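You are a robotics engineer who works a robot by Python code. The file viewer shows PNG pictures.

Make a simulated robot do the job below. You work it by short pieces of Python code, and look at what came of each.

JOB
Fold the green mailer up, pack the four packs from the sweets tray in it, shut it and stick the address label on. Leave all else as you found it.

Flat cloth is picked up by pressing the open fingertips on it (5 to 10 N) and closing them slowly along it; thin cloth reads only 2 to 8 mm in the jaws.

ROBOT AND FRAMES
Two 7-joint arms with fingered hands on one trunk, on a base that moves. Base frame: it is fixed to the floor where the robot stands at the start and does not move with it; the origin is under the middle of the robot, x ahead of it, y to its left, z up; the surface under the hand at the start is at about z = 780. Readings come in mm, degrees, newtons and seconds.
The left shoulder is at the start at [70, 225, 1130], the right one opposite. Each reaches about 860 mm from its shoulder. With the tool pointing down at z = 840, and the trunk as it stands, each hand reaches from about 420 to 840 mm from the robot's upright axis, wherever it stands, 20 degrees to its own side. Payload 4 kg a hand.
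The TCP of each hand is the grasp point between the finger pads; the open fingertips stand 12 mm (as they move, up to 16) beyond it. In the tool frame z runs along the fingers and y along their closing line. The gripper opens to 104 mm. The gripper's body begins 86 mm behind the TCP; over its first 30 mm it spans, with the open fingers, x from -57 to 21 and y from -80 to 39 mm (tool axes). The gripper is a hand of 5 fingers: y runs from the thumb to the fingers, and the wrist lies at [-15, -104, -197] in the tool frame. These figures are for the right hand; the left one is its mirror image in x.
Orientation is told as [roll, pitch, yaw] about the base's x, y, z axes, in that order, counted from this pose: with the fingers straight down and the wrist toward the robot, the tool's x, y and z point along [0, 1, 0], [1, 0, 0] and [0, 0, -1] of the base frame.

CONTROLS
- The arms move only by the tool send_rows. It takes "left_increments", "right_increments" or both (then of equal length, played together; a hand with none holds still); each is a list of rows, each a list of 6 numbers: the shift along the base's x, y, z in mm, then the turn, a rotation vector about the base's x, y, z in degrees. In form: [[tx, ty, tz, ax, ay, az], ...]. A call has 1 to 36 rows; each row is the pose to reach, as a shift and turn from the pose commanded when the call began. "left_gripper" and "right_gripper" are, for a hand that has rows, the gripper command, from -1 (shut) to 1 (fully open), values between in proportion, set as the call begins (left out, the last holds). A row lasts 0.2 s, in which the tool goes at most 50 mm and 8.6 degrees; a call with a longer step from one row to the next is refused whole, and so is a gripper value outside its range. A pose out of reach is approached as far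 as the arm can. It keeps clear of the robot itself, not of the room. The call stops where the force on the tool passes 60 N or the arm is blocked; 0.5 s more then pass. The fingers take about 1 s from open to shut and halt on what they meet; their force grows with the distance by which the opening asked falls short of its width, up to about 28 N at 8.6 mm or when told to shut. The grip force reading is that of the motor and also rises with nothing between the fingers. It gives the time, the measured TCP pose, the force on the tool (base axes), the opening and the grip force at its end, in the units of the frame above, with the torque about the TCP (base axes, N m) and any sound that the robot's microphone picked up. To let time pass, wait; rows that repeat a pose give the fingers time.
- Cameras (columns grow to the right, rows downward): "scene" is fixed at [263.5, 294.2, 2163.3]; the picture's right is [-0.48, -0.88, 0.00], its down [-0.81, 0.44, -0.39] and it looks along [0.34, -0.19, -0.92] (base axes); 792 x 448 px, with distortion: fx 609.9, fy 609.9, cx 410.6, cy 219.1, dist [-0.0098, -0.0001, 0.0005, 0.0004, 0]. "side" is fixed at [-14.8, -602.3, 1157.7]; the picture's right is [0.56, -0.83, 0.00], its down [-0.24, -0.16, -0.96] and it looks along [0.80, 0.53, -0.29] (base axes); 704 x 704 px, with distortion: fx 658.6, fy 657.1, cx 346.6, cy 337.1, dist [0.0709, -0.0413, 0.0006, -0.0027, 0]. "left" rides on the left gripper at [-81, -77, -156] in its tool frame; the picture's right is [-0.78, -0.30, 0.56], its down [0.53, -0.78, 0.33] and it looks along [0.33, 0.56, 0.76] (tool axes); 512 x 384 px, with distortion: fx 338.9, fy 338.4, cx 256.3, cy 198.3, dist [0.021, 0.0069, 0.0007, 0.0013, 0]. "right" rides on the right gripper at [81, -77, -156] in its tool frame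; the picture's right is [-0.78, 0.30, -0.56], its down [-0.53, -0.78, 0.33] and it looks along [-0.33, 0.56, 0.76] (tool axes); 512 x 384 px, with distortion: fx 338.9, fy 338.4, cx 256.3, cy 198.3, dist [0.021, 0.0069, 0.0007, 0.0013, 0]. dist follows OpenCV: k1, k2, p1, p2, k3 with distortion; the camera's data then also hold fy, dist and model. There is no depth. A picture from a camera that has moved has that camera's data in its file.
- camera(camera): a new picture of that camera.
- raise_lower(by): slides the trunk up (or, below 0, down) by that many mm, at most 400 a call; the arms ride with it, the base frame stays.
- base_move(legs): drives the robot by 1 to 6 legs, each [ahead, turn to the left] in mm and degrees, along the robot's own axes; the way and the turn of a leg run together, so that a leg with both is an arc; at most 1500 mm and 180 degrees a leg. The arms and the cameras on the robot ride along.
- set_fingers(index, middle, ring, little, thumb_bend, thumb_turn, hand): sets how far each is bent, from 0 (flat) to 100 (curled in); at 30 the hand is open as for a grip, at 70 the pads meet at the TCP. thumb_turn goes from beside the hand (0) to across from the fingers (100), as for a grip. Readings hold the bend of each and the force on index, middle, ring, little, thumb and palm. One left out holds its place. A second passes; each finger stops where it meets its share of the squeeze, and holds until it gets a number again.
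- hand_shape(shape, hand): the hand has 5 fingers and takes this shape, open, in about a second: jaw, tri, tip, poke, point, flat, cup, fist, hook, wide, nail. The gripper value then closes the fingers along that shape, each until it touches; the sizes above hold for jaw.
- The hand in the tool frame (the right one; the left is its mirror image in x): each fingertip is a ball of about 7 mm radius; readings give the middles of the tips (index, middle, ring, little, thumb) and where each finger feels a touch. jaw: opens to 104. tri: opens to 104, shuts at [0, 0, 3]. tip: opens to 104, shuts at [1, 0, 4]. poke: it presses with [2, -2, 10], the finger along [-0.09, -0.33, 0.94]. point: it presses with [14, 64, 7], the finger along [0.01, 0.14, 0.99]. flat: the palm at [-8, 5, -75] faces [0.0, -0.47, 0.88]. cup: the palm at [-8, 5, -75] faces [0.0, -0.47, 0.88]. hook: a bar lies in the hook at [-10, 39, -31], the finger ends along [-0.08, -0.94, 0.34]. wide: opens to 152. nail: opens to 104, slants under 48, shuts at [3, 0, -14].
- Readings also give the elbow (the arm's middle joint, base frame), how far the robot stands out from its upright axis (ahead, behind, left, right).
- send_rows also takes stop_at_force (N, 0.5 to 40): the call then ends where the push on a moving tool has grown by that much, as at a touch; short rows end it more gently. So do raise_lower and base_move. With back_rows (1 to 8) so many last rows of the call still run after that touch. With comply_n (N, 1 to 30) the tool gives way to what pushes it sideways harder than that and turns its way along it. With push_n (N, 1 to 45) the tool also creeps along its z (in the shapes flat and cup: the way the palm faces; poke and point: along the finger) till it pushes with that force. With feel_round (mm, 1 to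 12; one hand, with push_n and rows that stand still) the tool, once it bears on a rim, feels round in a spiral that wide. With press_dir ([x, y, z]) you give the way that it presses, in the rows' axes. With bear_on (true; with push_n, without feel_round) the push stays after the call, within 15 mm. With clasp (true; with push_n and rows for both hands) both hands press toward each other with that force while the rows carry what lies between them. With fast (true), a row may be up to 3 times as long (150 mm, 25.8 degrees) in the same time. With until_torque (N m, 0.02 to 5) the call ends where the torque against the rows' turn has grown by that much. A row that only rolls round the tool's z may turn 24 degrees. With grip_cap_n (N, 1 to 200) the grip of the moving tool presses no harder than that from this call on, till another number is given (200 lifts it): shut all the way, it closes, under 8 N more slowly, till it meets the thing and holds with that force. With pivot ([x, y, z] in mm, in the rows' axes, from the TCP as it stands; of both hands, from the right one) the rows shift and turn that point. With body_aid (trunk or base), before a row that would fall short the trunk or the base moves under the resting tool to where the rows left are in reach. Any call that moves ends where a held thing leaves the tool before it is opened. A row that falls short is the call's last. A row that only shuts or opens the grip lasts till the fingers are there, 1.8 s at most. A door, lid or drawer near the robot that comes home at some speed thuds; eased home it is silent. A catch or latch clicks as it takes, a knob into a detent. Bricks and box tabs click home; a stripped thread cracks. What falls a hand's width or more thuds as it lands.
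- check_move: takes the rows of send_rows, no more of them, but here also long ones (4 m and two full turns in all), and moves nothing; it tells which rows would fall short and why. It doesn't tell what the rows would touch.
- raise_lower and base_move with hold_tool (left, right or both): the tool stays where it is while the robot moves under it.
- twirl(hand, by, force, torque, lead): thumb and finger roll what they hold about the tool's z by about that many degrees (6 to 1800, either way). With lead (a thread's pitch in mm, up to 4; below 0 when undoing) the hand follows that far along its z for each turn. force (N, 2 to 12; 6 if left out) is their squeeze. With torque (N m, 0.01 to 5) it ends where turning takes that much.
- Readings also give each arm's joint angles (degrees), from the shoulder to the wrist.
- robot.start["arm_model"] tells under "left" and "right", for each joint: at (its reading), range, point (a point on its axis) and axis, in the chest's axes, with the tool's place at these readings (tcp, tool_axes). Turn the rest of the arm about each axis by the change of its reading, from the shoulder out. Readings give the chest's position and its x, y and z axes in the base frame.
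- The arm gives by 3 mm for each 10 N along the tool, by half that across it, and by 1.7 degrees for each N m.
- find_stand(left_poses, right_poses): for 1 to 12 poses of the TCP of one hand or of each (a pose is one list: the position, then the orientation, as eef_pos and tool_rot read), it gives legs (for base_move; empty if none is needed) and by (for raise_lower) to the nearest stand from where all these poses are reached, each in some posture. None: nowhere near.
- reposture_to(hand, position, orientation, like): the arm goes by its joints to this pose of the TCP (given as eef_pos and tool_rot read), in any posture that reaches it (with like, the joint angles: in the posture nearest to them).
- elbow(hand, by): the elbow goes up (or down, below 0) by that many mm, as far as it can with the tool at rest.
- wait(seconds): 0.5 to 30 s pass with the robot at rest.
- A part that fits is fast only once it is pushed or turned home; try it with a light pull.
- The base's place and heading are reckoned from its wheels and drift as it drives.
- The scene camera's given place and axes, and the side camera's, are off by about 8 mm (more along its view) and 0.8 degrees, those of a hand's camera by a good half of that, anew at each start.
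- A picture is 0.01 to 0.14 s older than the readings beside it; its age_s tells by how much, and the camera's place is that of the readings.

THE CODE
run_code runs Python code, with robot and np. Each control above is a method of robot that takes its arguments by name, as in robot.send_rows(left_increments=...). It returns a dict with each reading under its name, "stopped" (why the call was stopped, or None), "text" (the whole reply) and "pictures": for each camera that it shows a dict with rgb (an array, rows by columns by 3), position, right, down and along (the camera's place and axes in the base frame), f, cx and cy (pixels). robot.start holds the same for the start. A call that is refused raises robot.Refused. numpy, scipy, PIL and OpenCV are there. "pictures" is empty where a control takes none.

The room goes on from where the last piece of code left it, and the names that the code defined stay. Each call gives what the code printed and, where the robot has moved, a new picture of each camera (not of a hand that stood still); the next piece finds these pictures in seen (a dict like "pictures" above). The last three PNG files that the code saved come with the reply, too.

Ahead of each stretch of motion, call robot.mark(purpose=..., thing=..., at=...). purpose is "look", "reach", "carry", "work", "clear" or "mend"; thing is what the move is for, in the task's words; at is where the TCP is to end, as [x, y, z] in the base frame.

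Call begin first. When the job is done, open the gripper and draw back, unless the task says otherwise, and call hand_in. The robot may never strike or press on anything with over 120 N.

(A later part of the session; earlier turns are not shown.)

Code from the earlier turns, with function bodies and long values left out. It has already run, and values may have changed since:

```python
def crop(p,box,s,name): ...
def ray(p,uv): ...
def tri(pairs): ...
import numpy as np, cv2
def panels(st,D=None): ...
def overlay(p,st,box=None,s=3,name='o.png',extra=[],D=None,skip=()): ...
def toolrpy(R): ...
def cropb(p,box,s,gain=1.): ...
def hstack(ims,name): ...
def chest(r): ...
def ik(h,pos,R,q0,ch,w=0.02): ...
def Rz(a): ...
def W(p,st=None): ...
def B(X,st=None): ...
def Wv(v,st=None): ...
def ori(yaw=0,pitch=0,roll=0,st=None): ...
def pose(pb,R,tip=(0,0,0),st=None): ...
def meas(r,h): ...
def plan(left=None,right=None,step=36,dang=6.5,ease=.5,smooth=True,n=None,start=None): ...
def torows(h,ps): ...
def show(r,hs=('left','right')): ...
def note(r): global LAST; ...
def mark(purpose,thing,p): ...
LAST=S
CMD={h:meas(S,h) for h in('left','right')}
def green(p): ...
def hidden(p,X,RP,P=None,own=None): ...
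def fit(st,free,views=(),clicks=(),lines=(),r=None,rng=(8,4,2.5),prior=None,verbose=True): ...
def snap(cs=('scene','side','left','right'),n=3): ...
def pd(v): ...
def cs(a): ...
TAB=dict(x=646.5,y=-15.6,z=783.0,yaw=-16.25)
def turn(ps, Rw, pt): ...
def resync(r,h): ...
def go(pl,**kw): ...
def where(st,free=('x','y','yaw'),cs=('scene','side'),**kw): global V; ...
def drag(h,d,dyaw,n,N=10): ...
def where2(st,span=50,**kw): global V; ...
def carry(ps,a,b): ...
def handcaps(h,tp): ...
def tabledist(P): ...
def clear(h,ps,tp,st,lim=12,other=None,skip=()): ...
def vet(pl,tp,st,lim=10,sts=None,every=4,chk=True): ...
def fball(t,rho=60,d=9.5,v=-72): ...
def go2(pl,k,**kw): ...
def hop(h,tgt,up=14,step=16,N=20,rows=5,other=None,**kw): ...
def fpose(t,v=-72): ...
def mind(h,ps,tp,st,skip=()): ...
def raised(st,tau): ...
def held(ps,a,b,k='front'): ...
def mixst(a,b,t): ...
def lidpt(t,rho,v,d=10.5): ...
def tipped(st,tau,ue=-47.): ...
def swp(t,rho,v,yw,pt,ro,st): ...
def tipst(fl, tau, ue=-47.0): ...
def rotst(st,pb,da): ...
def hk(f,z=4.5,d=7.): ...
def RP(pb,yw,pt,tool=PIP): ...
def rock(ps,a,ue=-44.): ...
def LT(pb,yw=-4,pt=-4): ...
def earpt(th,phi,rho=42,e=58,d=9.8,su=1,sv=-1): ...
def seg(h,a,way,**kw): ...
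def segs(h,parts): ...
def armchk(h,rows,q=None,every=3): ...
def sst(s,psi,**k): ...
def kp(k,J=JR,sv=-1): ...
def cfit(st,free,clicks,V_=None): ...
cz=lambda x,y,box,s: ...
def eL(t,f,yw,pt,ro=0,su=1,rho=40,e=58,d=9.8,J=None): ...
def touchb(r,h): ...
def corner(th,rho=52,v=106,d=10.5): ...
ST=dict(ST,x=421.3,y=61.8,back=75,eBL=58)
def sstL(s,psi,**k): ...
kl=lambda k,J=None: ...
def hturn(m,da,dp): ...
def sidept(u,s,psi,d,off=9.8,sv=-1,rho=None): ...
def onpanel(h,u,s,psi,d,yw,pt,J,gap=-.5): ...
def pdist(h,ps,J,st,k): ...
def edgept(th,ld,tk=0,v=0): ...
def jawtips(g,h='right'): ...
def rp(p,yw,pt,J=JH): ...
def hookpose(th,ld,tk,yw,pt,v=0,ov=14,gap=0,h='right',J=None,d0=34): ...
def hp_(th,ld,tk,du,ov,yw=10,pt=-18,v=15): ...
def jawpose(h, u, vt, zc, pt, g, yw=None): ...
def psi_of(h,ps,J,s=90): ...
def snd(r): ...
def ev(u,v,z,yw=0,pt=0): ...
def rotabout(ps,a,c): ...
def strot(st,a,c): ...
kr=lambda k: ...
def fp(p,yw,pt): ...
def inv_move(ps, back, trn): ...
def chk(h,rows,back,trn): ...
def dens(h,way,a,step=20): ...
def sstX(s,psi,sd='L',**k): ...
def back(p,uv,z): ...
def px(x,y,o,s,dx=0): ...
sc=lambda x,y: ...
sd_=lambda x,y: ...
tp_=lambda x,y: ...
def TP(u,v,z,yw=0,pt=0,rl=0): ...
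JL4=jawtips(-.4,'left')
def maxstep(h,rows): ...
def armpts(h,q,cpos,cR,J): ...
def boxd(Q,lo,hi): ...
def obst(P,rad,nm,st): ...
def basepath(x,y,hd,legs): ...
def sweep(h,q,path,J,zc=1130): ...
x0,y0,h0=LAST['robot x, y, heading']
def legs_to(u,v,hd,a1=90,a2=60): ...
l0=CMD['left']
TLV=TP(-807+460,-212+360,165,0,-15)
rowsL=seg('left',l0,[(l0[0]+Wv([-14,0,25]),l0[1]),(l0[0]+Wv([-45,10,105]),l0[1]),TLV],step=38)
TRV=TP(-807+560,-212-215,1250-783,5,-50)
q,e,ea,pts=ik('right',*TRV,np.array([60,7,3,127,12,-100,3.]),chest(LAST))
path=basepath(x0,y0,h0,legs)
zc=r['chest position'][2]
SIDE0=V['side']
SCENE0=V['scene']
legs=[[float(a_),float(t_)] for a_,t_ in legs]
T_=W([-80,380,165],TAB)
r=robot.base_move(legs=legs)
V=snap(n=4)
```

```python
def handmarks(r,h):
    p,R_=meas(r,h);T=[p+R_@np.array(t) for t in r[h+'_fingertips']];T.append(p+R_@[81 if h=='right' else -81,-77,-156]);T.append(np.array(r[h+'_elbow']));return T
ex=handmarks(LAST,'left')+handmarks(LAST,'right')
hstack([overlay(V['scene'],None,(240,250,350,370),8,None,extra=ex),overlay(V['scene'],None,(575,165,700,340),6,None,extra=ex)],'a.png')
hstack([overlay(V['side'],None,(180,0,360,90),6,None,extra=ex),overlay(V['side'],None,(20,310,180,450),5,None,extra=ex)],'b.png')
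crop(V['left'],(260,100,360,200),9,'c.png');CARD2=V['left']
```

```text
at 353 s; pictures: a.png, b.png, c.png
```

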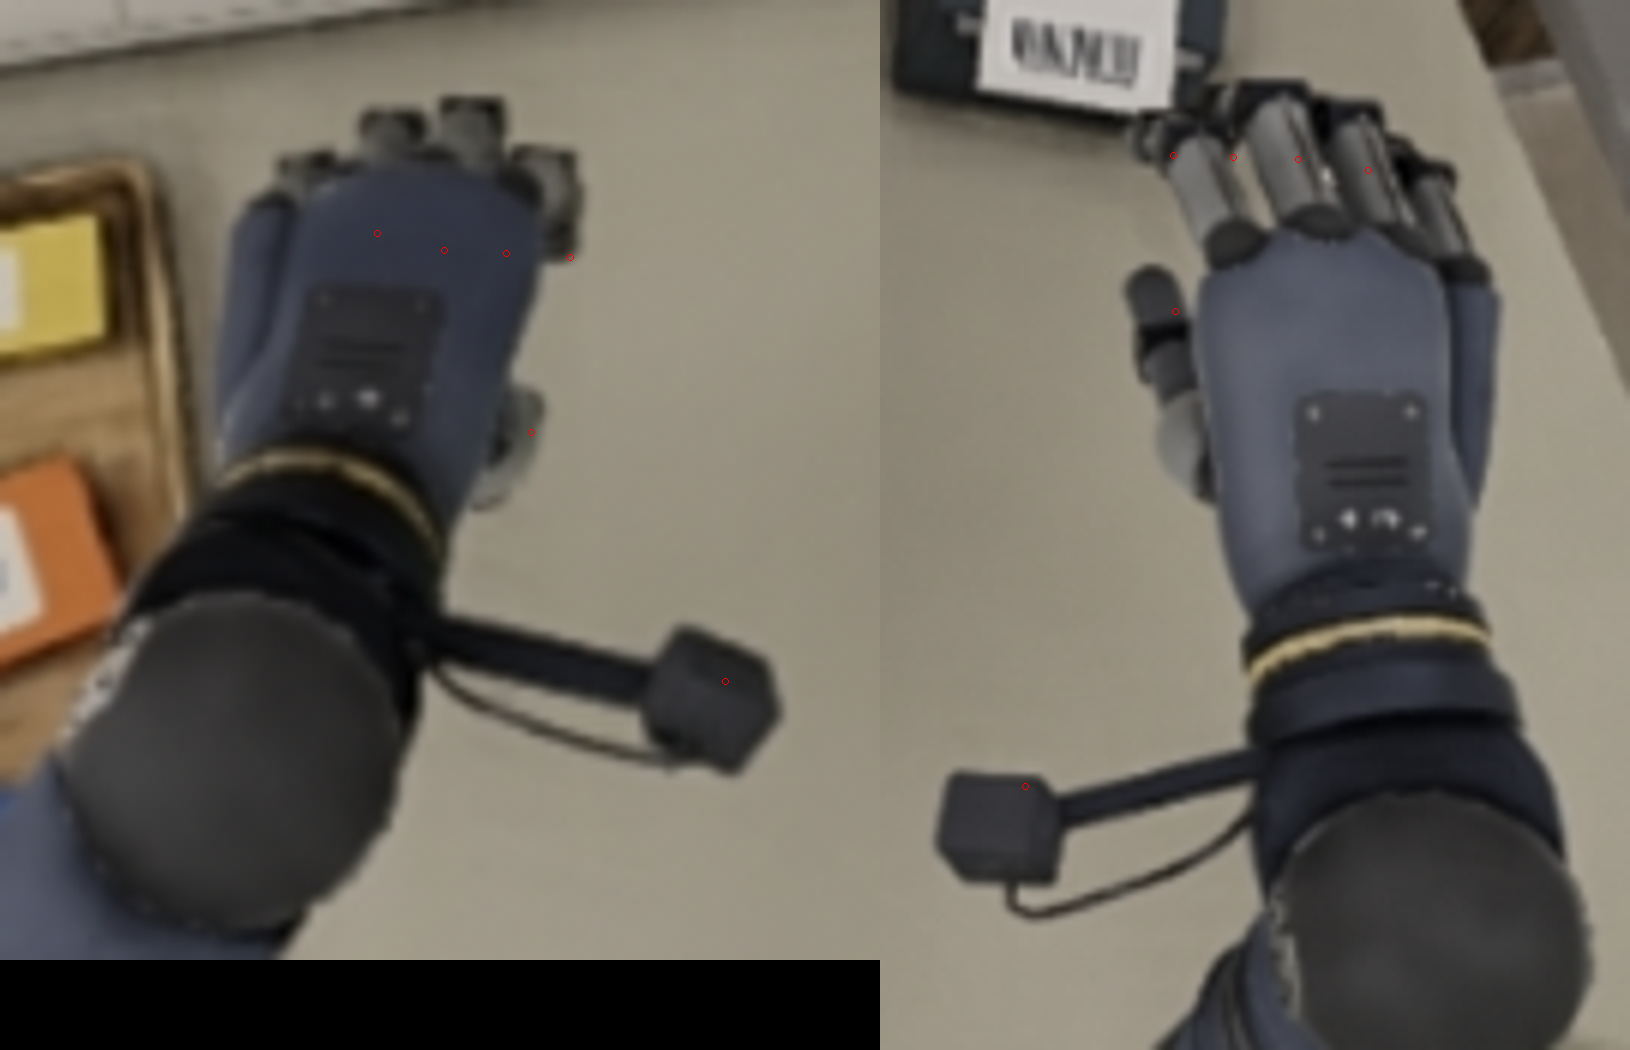

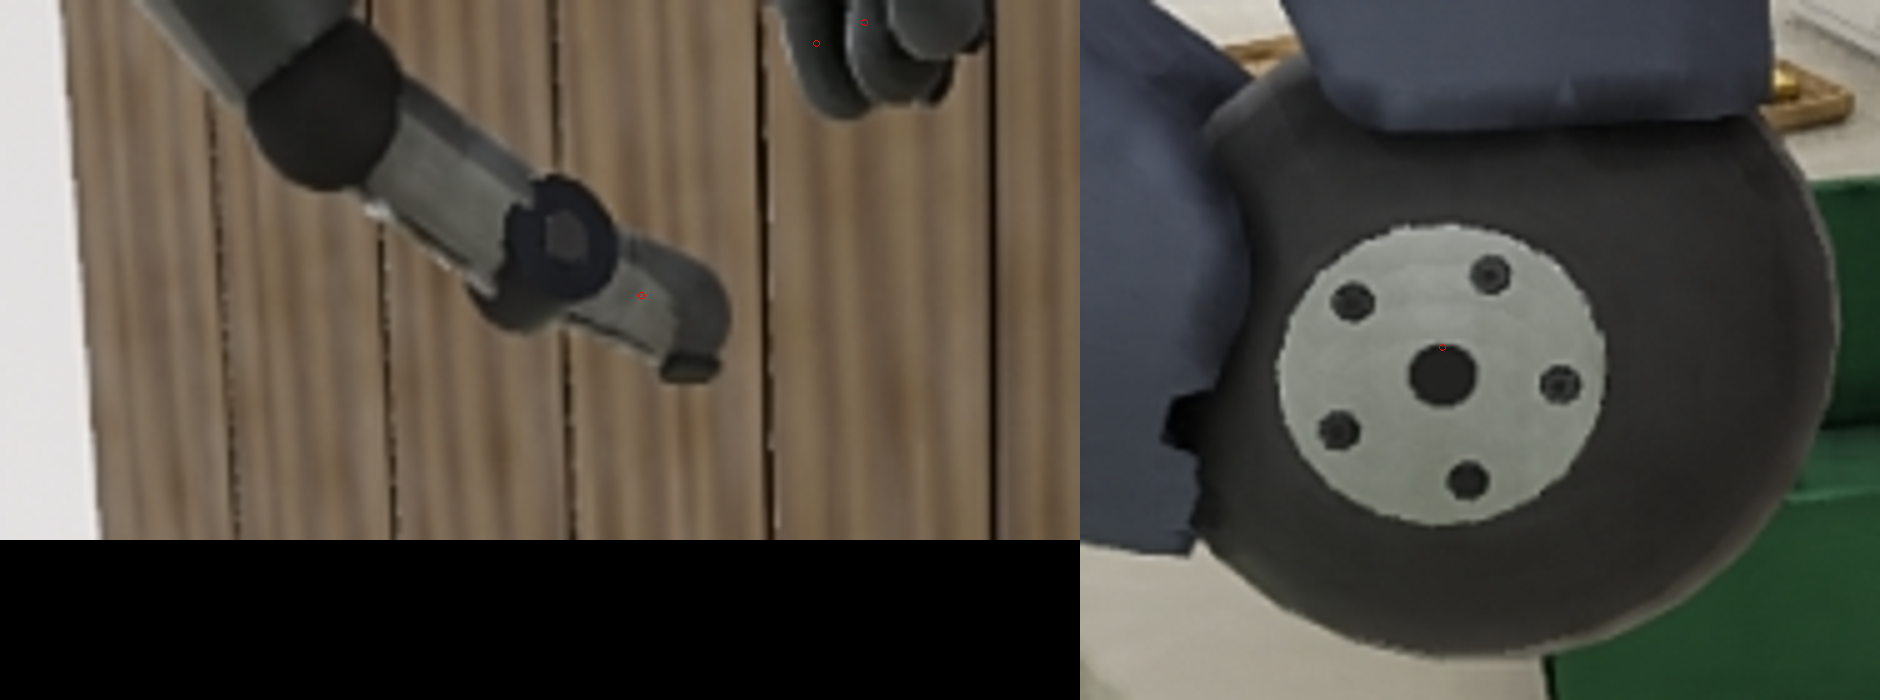

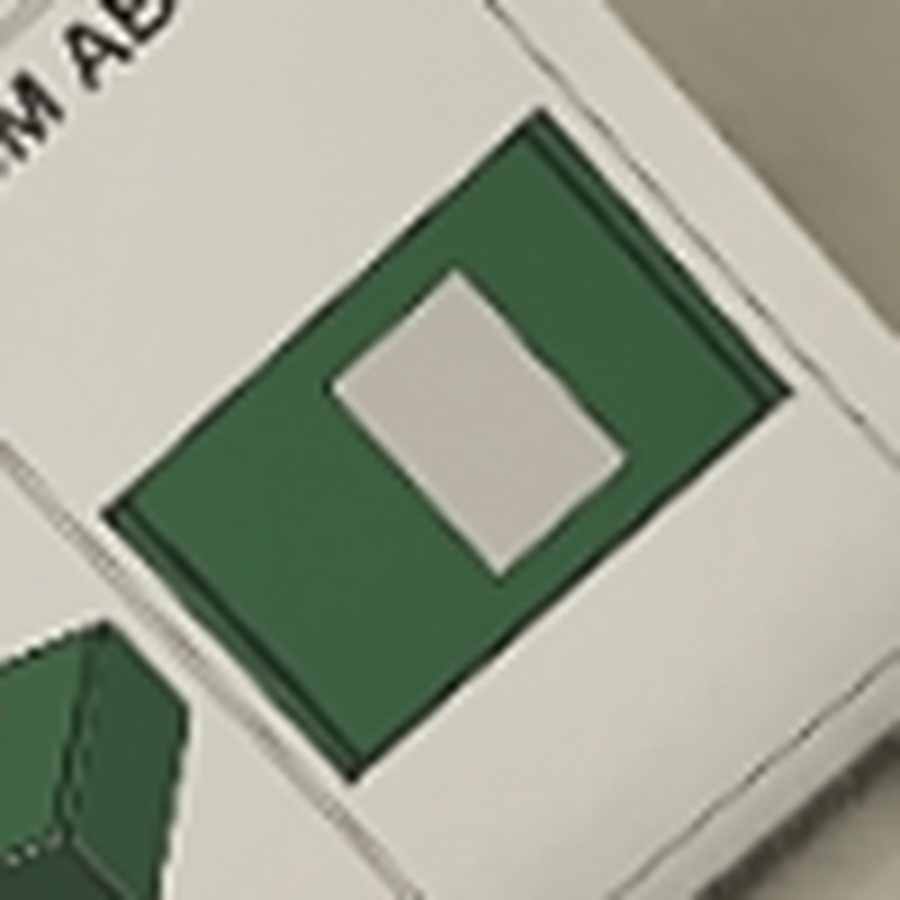

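```python
import cv2
Hh=cv2.getPerspectiveTransform(np.float32([(105,514),(541,109),(792,392),(354,783)]),np.float32([(83.9,127.5),(83.9,-127.5),(-83.9,-127.5),(-83.9,127.5)]))
Lc=cv2.perspectiveTransform(np.float32([[(329,387),(457,267),(628,458),(499,577)]]),Hh)[0];print('label corners (u,v)',Lc.round(1).tolist(),Lc.mean(0).round(1))
tR=tri([(V['scene'],px(1152,290,(575,165),6,880)),(V['side'],px(682,303,(180,0),6))]);print(tR[0]-ex[11],tR[1])
tL=back(V['scene'],px(515,412,(240,250),8),ex[4][2]);print(tL-ex[4],ex[4],ex[11])
iR=back(V['scene'],px(1152,138,(575,165),6,880),ex[7][2]);print(iR-ex[7])
for h,c_ in (('left',px(712,700,(240,250),8)),('right',px(1000,828,(575,165),6,880))):
    p=V[h];cc=np.array(p['position'])-13*np.array(p['along']);print(h,back(V['scene'],c_,cc[2])-cc,cc)
```

```text
label corners (u,v) [[57.400001525878906, 17.899999618530273], [58.0, -57.099998474121094], [-56.79999923706055, -57.0], [-57.79999923706055, 18.799999237060547]] [  0.2 -19.3]
[ 9.14  0.95 -0.4 ] [array([ 0.2, -0.4]), array([-0.8,  0.5])]
[7.16 1.51 0.  ] [675.87 336.66 937.99] [ 465.17 -212.74 1230.52]
[7.42 2.13 0.  ]
left [-2.25  5.37  0.  ] [ 554.41  315.64 1077.68]
right [-1.49  8.69  0.  ] [ 357.74  -65.83 1294.32]
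at 353 s; pictures: none, as the robot has not moved
```

```python
if '_snap' not in globals(): _snap=snap
DR=np.array([8.,2.,0]);DYAW=0.;DC=np.array([600.,100,0])
def fixcam(p):
    p=dict(p);Rr=Rz(-DYAW);p['position']=Rr@(np.array(p['position'])-DC-DR)+DC
    for k in ('right','down','along'): p[k]=Rr@np.array(p[k])
    return p
def snap(cs=('scene','side','left','right'),n=3):
    V_=_snap(cs,n);return {k:(fixcam(p) if k in('scene','side') else p) for k,p in V_.items()}
TAB0=dict(TAB);TAB.update(x=TAB0['x']-DR[0],y=TAB0['y']-DR[1])
S0=dict(ST,x=553.5,y=54,yaw=-38.8);ST.update(x=S0['x']-DR[0],y=S0['y']-DR[1],yaw=-38.8)
print([k for k in V['scene'].keys()])
hov=TP(-46,560,80,11.8,0)
rows=seg('left',CMD['left'],[TP(-50,470,135,0,-7),hov],step=36)
print(len(rows),maxstep('left',rows),robot.check_move(left_increments=torows('left',rows))['text'][:50]);armchk('left',rows,None,4)
mark('reach','orange pack',TP(-46,560,12)[0])
r=go({'left':rows},left_gripper=.42)
V=snap(n=4);L1=V['left']
crop(V['left'],(0,0,512,384),3,'a.png')
```

```text
['position', 'right', 'down', 'along', 'f', 'cx', 'cy', 'fy', 'dist', 'model', 'age_s', 'rgb']
8 (np.float64(36.3), np.float64(5.1)) every row is in reach
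left fingertips at the last 
l 0 [-14.  67.  23. 134.  50. -68.  35.] e 0.0 0.0 elb [ 434.  686. 1006.] cam 1373 lim 10
l 4 [-25.  58.  40. 123.  51. -76.  27.] e 0.0 0.0 elb [388. 690. 974.] cam 1366 lim 21
l 7 [-26.  57.  39. 112.  49. -75.  25.] e 0.0 0.0 elb [383. 690. 970.] cam 1365 lim 32
t 355.2 stopped: None []
  left tcp [-139.3  505.3   81. ] rpy [-0.1  0.  34.2] err [1.9 1.8 1. ] 0.2 F [-0.4 -0.2  0.2] ff [0.0, 0.0, 0.0, 0.1, 0.0, 0.0] gap 76.6
    ix [-99.6 524.8  76.8] mid [-109.8  539.2   77. ] th [-176.6  479.3   78. ] q [-26.  58.  39. 111.  50. -74.  25.] elb [383. 687. 970.]
at 355 s; pictures: scene, left, side, a.png
```

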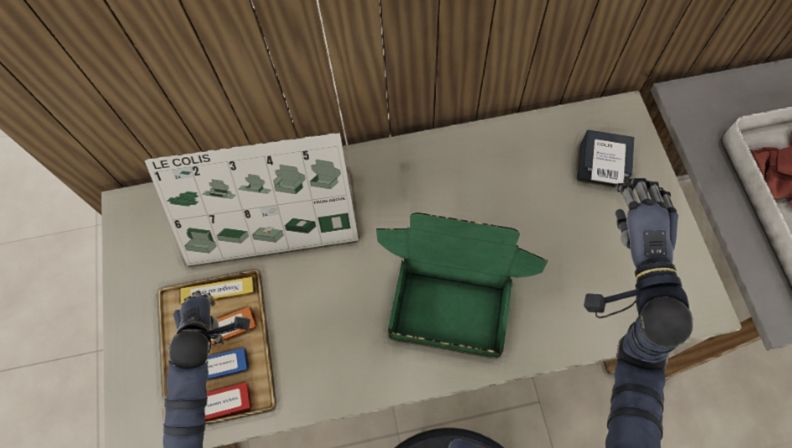

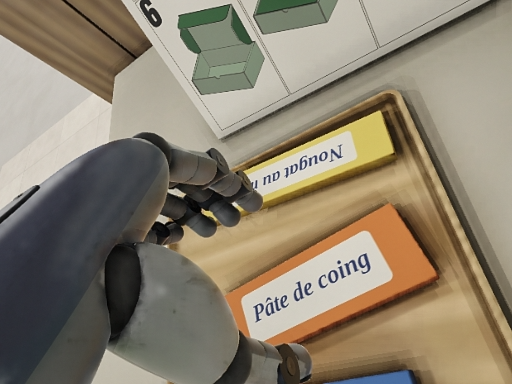

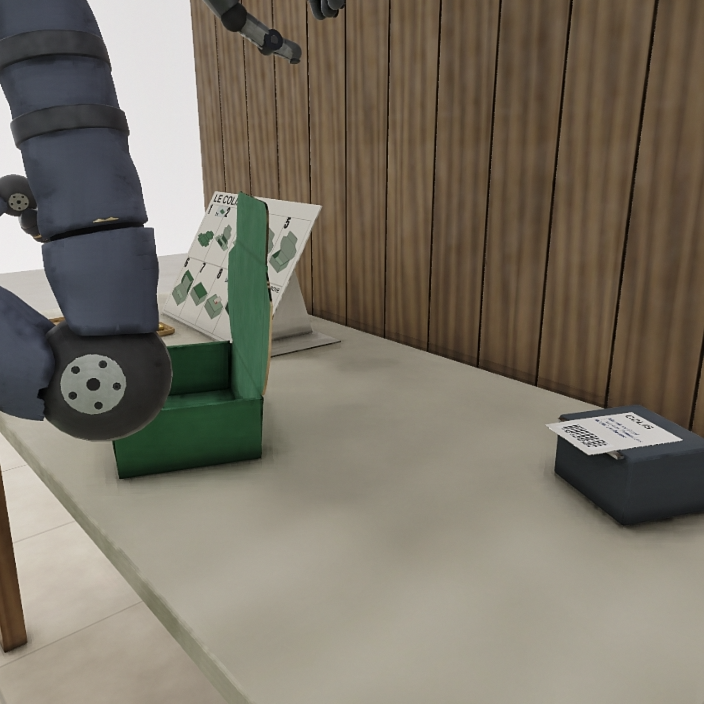

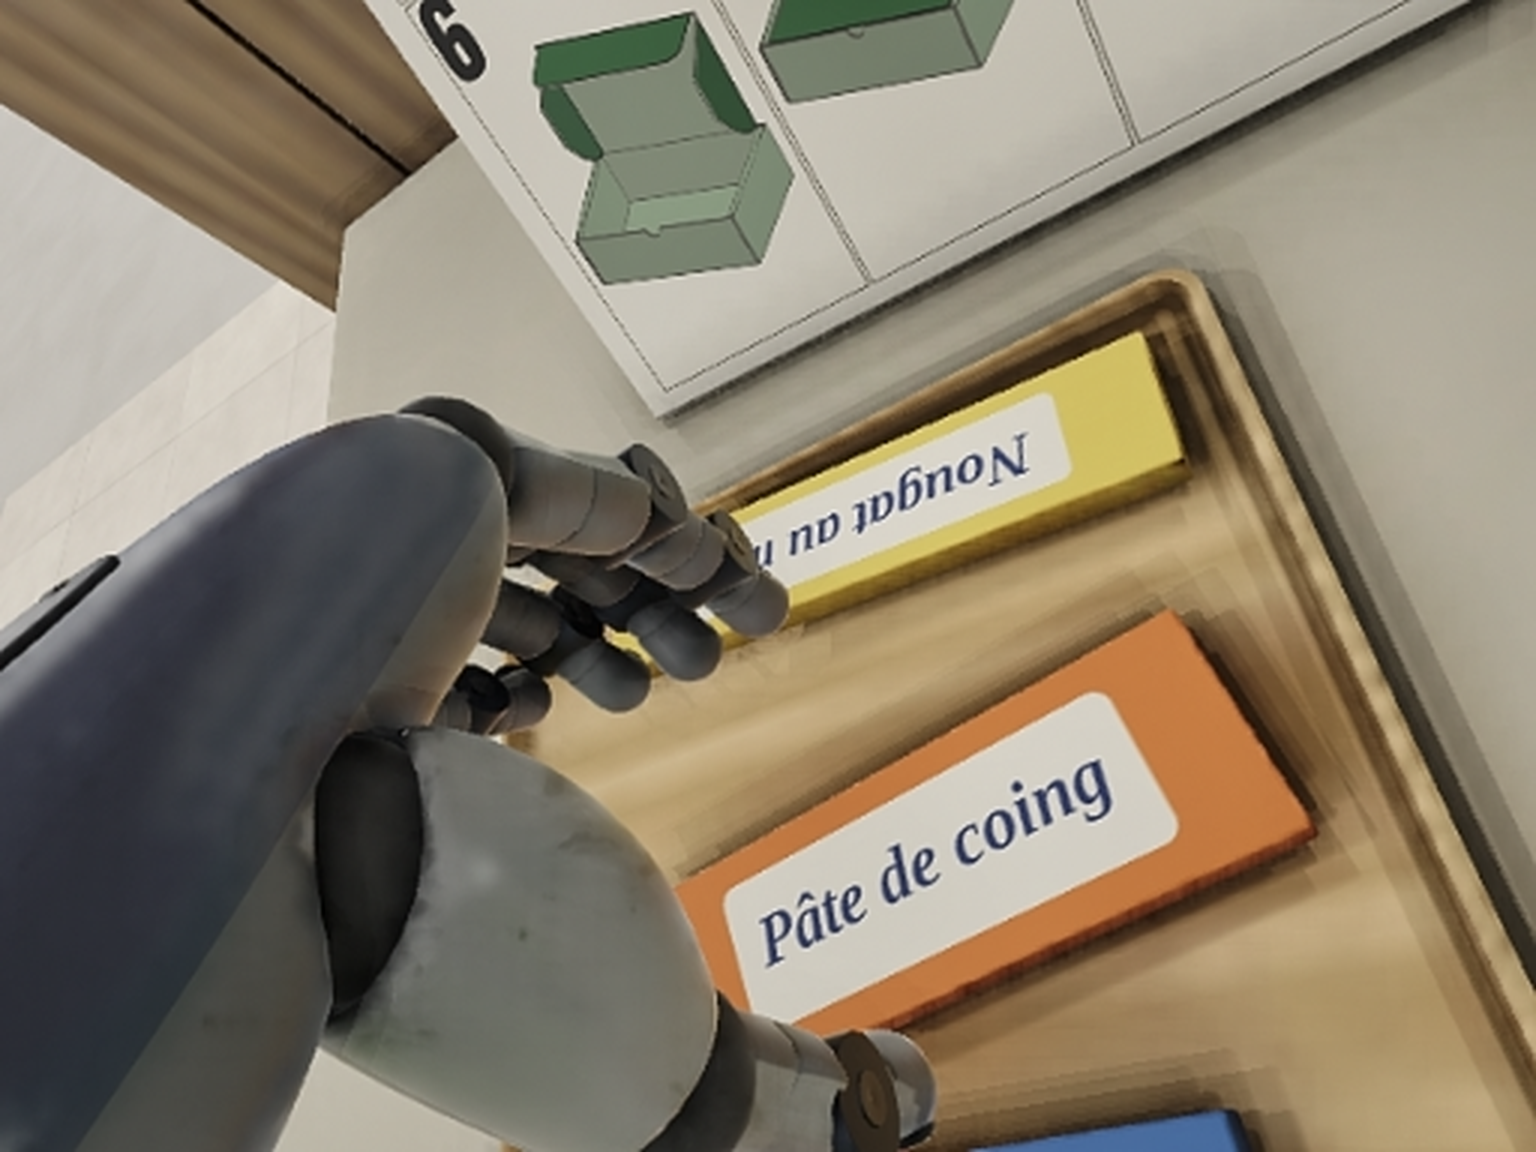

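```python
S0c,D0c=fixcam(SCENE0),fixcam(SIDE0)
s10=lambda x,y:px(x,y,(0,295),10);l3=lambda x,y:px(x,y,(0,0),3)
obs={'oBR':((694,325),(1264,365),(1167,609)),'oFR':((741,460),(1024,420),(1316,828)),'oBL':((259,496),(828,238),None),'yBR':((716,117),(1637,312),(1141,331)),'yFR':((724,218),(1455,350),(1184,461)),'yFL':((217,303),(1158,178),None),'yBL':((214,198),(1322,148),None)}
for k,(a_,b_,c_) in obs.items():
    X,res=tri([(S0c,tp_(*a_)),(D0c,s10(*b_))]);s=f'{k} {B(X,TAB).round(1)} res {np.round(res,1).tolist()}'
    if c_: Y=back(L1,l3(*c_),X[2]);Z,r2=tri([(S0c,tp_(*a_)),(D0c,s10(*b_)),(L1,l3(*c_))]);s+=f' | left {B(Y,TAB).round(1)} all {B(Z,TAB).round(1)}'
    print(s)
def height(p,uvtop,uvbot,X):
    d=np.atleast_2d(ray(p,uvbot))[0];o_=np.array(p['position']);t=np.dot((X-o_)[:2],d[:2])/np.dot(d[:2],d[:2]);return X[2]-(o_+d*t)[2]
for k,bt in (('oBR',(1266,412)),('oFR',(1020,465)),('yFR',(1455,383))):
    X=tri([(S0c,tp_(*obs[k][0])),(D0c,s10(*obs[k][1]))])[0];print(k,'h',round(height(D0c,None,s10(*bt),X),1))
hstack([cropb(L1,(340,75,450,175),8),cropb(L1,(390,240,470,310),10)],'a.png')
```

```text
oBR [ -4.7 496.3  13.3] res [[-0.0, 0.0], [0.0, -0.0]] | left [ -3.7 498.5  13.3] all [ -4.1 497.5  13. ]
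oFR [-54.5 485.3  14.3] res [[-0.0, 0.3], [0.3, -0.1]] | left [-55.  487.   14.3] all [-54.5 486.2  13.9]
oBL [-35.9 642.4  14.8] res [[-0.1, 0.7], [0.7, -0.2]]
yBR [ 65.9 481.9  14.8] res [[-0.0, 0.1], [0.2, -0.1]] | left [ 65.9 482.8  14.8] all [ 66.1 482.4  14.6]
yFR [ 29.3 483.1  13.5] res [[-0.1, 0.5], [0.6, -0.2]] | left [ 28.6 484.6  13.5] all [ 29.4 483.9  13. ]
yFL [ 35.2 652.9  13.5] res [[0.0, -0.1], [-0.1, 0.0]]
yBL [ 71.4 651.8  14.8] res [[-0.0, 0.1], [0.1, -0.0]]
oBR h 9.6
oFR h 8.9
yFR h 7.1
at 355 s; pictures: a.png
```

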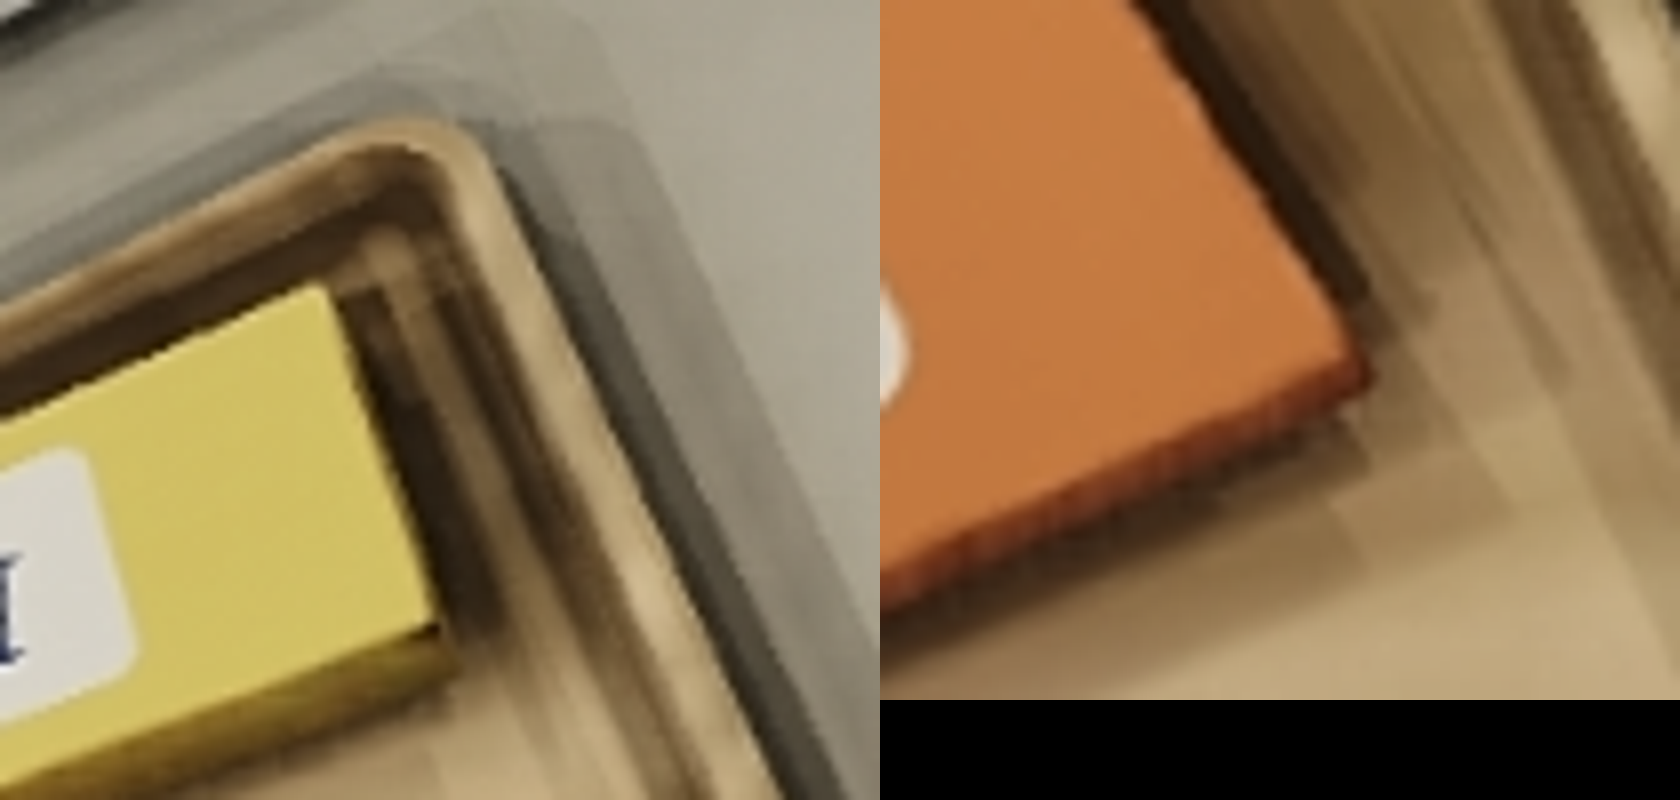

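```python
def gpose(u,v,yw,z,xo=2.5,pt=0):
    R_=ori(yw,pt,0,TAB);return (W([u,v,z],TAB)-R_[:,0]*xo,R_)
def showT(r,h='left'):
    p,R_=meas(r,h);print(h,'TAB tcp',B(p,TAB).round(1),'F',np.round(r[h+'_contact_force'],1),'gap',r[h+'_finger_gap'],'ff',r[h+'_finger forces'],'tips',[B(p+R_@np.array(t),TAB).round(1).tolist() for t in np.array(r[h+'_fingertips'])[[0,1,4]]],'touch',r[h+'_touch'],r['stopped'],snd(r))
resync(LAST,'left')
g0=gpose(-44.5,565,12.2,24)
rows=seg('left',CMD['left'],[g0],step=22)
r=go({'left':rows},quiet=True)
r=go({'left':[gpose(-44.5,565,12.2,z) for z in (21,18,15,12)]},stop_at_force=2.5,quiet=True);showT(r)
V=snap(('left',),n=2);crop(V['left'],(100,100,460,384),4,'a.png')
```

```text
left TAB tcp [-47.1 560.8  13.7] F [-1.4 -0.4  2. ] gap 62.4 ff [0.0, 0.1, 0.1, 0.0, 2.0, 0.0] tips [[-8.6, 563.6, 9.8], [-8.7, 579.9, 10.4], [-80.1, 553.4, 10.7]] touch [None, None, None, None, [-5.7, -38.3, 12.6]] stopped in row 4 (left hand): the force on the tool changed by as much as was asked; the commanded pose now lies on the row's line, as far along as the tool got []
at 358 s; pictures: scene, left, side, a.png
```

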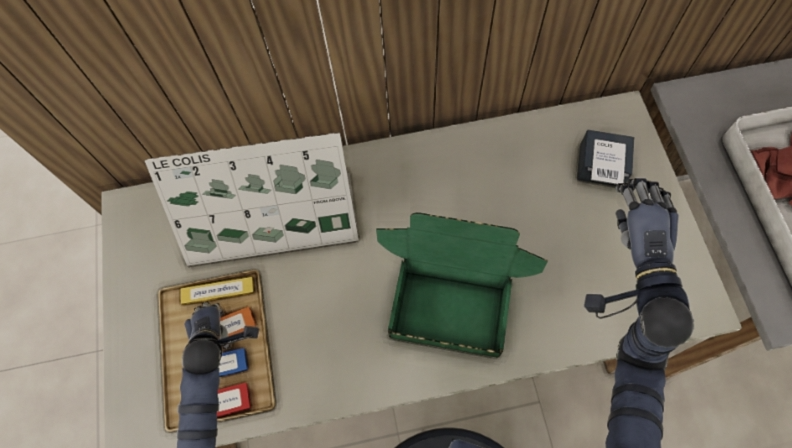

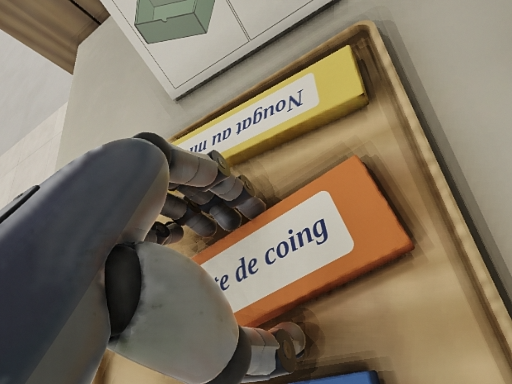

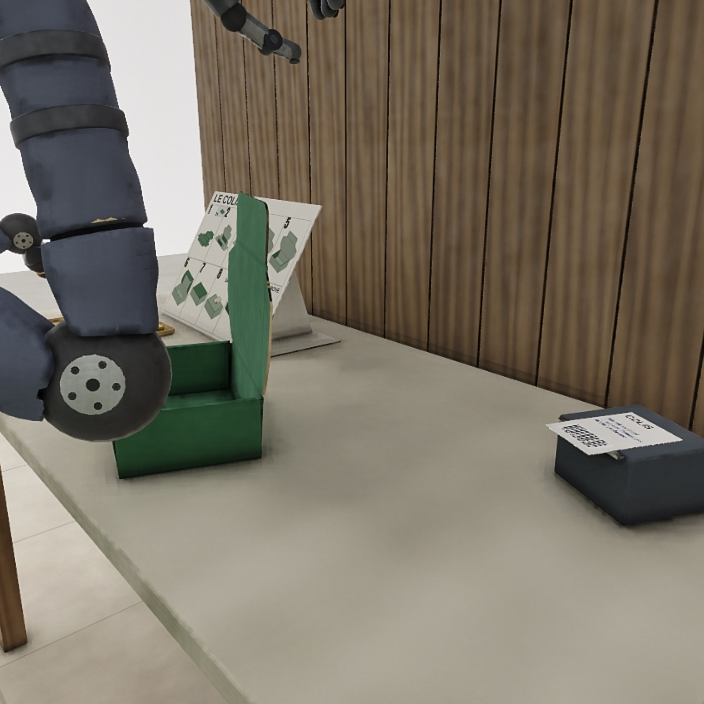

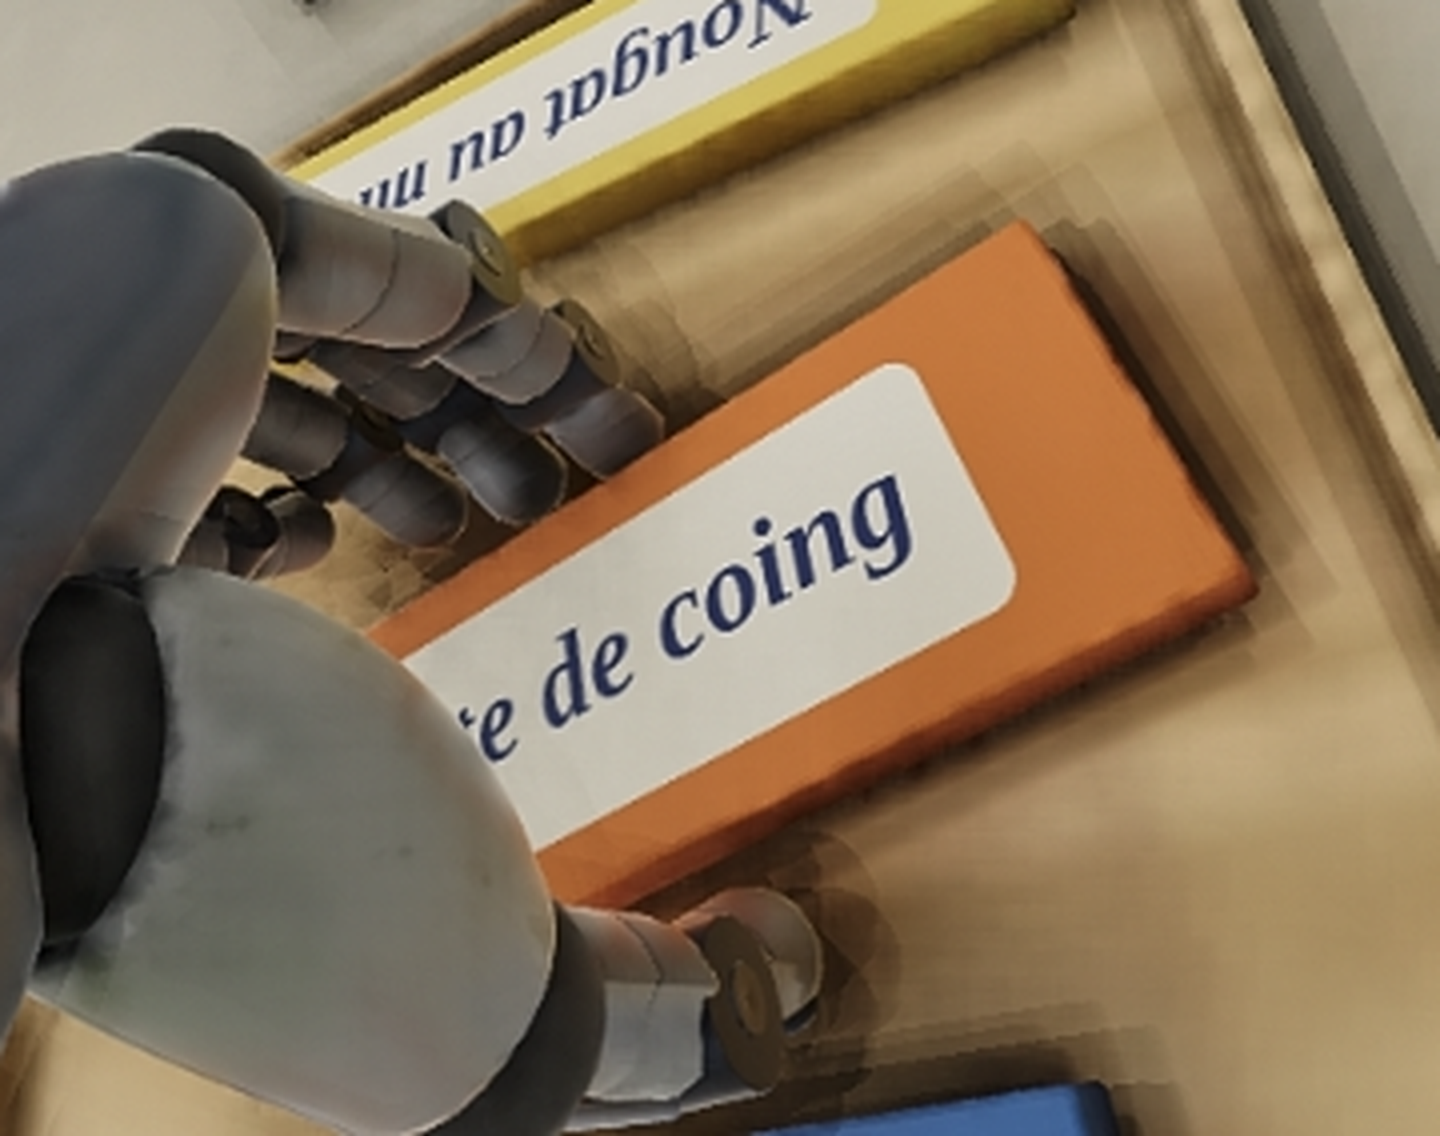

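```python
resync(LAST,'left')
g1=gpose(-45.2,565,12.2,14.5)
r=go({'left':[g1,g1]},left_gripper=-1,grip_cap_n=12,quiet=True,sync=False);showT(r)
ok=40<r['left_finger_gap']<58
if ok:
    mark('carry','orange pack',W([0,0,14]))
    rows=[gpose(-45.2,565,12.2,z) for z in (20,32,52)]+seg('left',gpose(-45.2,565,12.2,52),[gpose(-60,500,6,105)],step=34)
    r=go({'left':rows},quiet=True,sync=False);showT(r)
V=snap(n=2);hstack([cropb(V['left'],(0,0,512,384),2),cropb(V['scene'],(150,250,330,440),4)],'a.png')
```

```text
resynced left
left TAB tcp [-43.4 563.5  11.9] F [-0.1 -0.3 -0.4] gap 47.2 ff [4.9, 4.9, 0.7, 0.0, 10.0, 0.1] tips [[-9.8, 564.6, 8.0], [-13.2, 580.6, 8.4], [-72.7, 555.2, 9.3]] touch [[-6.2, 27.7, 4.2], [11.8, 28.7, 4.7], [27.4, 28.3, 0.1], None, [-0.4, -23.8, 2.5]] None []
left TAB tcp [-61.6 497.9 106.6] F [-0.5 -1.8 -1.7] gap 46.9 ff [5.3, 4.2, 0.6, 0.0, 10.0, 0.1] tips [[-29.0, 495.7, 102.6], [-29.8, 512.7, 101.5], [-91.6, 492.6, 103.9]] touch [[-6.3, 28.3, 3.8], [10.6, 28.0, 3.8], [26.2, 27.9, 2.0], None, [-0.8, -24.4, 3.2]] None []
at 361 s; pictures: scene, left, side, a.png
```

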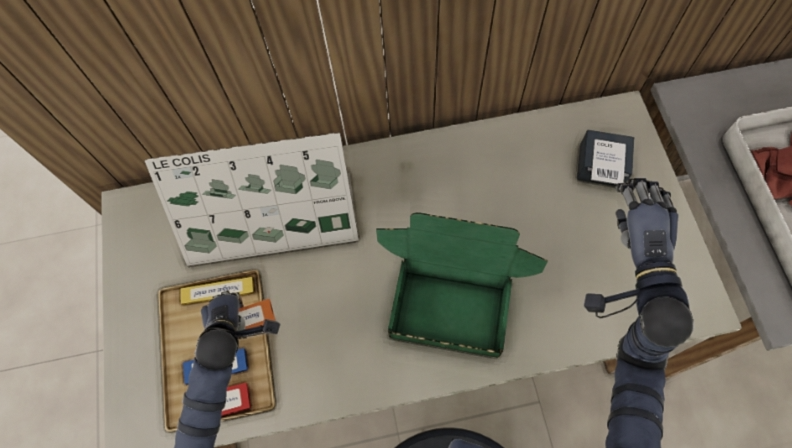

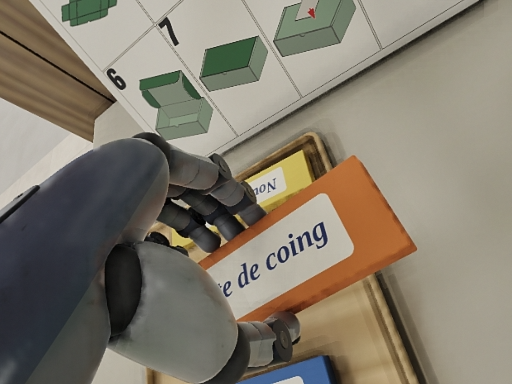

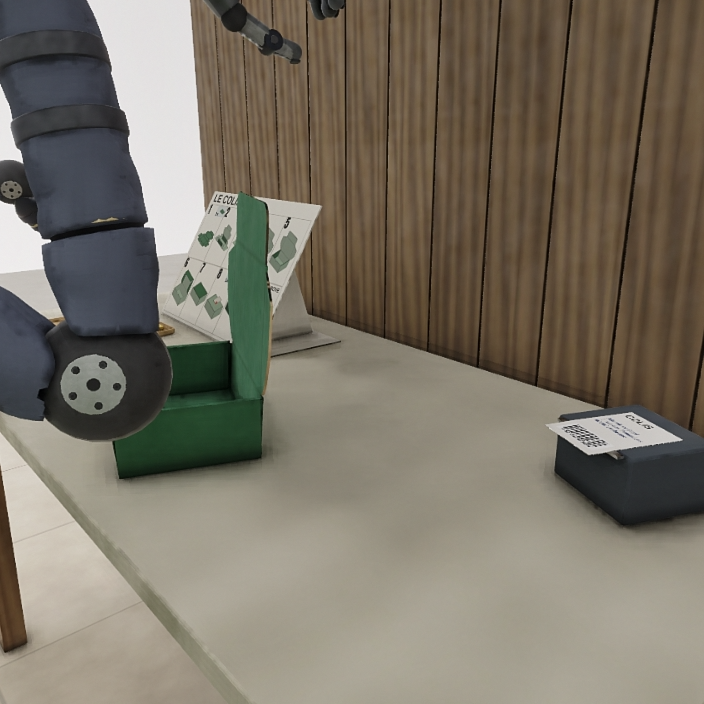

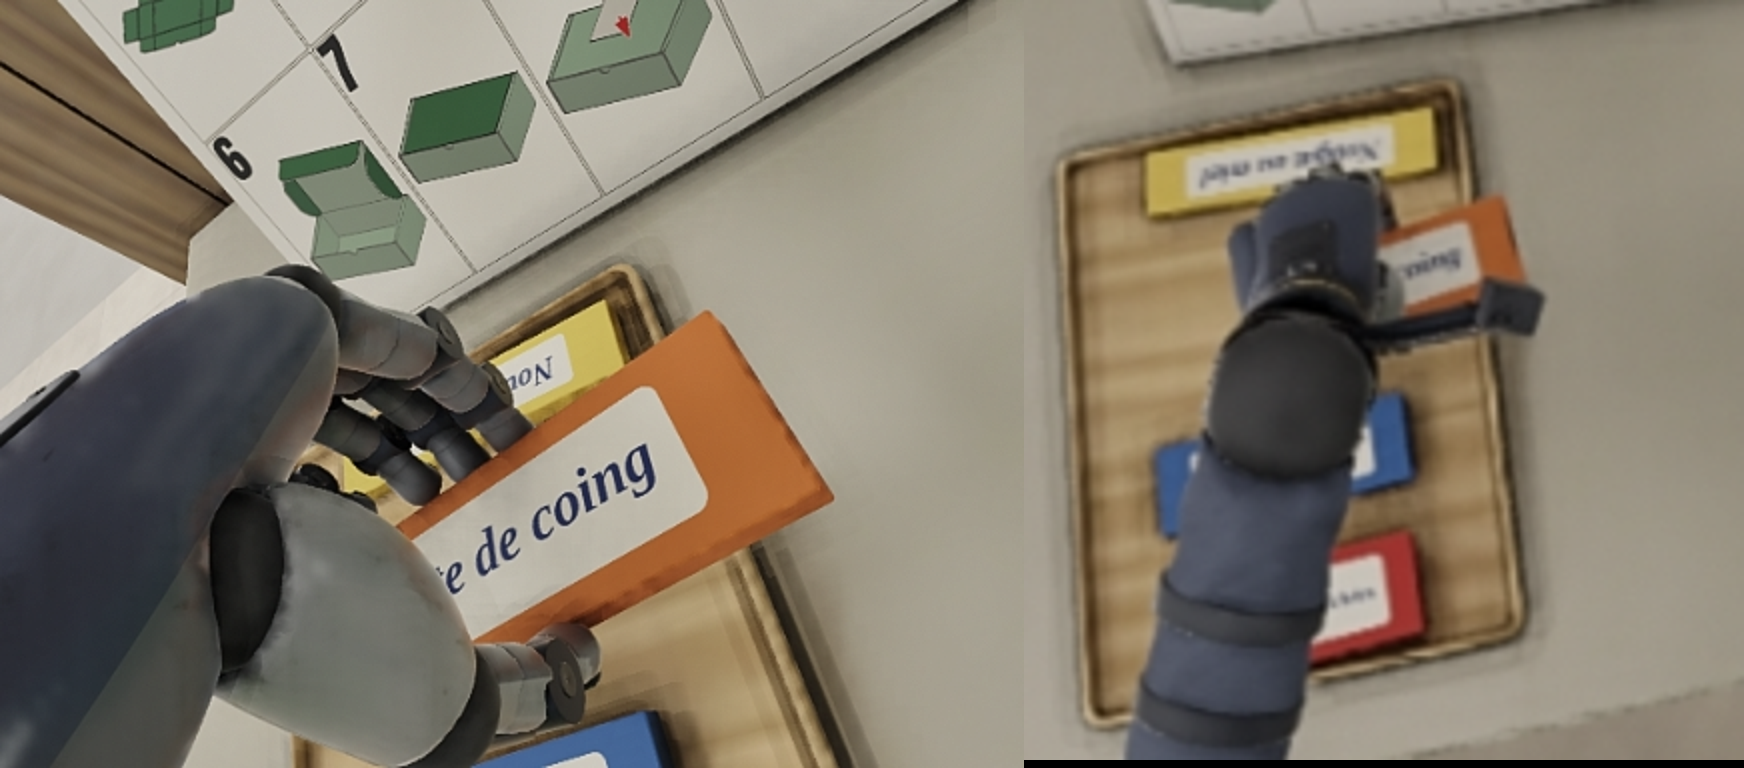

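```python
import inspect
import dis
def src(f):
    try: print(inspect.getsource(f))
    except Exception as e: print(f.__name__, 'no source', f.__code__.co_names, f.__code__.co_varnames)
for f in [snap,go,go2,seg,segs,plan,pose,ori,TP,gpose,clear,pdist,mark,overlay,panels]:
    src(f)
V=snap(('scene','side','left'),3)
from PIL import Image
Image.fromarray(V['scene']['rgb'].astype(np.uint8)).resize((1584,896),Image.LANCZOS).save('a.png')
Image.fromarray(V['side']['rgb'].astype(np.uint8)).resize((1056,1056),Image.LANCZOS).save('b.png')
Image.fromarray(V['left']['rgb'].astype(np.uint8)).resize((1024,768),Image.LANCZOS).save('c.png')
```

```text
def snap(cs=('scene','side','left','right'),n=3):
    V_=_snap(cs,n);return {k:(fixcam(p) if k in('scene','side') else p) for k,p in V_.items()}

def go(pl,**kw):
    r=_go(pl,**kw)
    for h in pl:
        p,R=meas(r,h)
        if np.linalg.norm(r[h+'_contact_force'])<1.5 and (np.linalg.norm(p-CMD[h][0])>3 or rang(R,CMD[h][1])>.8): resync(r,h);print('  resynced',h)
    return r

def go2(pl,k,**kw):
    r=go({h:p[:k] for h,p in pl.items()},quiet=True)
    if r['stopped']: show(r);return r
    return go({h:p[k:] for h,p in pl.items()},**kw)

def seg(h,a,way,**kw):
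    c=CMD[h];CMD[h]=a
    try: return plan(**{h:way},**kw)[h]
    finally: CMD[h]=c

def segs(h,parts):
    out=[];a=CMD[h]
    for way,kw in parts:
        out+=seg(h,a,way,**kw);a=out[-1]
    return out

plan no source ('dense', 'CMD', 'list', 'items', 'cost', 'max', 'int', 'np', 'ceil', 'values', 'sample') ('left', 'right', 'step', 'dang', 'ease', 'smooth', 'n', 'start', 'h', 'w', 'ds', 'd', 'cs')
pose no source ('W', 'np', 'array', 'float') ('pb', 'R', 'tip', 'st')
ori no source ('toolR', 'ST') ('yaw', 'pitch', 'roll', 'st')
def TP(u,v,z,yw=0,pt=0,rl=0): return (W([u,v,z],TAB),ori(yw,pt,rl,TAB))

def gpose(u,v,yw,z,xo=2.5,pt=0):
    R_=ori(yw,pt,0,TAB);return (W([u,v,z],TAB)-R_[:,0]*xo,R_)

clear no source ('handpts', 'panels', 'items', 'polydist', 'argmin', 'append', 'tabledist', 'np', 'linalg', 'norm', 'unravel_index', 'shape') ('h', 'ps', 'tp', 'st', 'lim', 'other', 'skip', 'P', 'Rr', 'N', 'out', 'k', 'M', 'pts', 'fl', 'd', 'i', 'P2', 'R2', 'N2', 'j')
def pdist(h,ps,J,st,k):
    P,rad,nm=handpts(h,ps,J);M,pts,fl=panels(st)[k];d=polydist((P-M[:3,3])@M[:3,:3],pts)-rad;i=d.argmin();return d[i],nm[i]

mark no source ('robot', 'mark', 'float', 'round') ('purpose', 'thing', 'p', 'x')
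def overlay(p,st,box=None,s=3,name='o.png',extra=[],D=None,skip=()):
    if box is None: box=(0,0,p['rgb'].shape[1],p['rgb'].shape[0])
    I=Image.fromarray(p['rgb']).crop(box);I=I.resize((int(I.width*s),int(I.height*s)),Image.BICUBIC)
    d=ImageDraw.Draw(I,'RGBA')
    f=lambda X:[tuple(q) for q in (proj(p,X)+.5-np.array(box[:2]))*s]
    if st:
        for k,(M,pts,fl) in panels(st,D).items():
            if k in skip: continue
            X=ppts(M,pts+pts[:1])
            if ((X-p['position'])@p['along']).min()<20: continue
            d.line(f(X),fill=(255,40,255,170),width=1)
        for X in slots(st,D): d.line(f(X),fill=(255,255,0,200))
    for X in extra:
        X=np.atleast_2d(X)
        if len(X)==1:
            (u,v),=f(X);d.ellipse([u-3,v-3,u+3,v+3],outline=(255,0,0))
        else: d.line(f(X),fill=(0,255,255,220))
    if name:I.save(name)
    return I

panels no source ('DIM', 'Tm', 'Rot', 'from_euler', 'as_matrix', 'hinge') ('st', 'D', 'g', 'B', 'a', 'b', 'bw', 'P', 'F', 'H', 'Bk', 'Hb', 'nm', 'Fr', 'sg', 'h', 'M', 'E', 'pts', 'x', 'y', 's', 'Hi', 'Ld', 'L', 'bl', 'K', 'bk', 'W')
at 361 s; pictures: a.png, b.png, c.png
```

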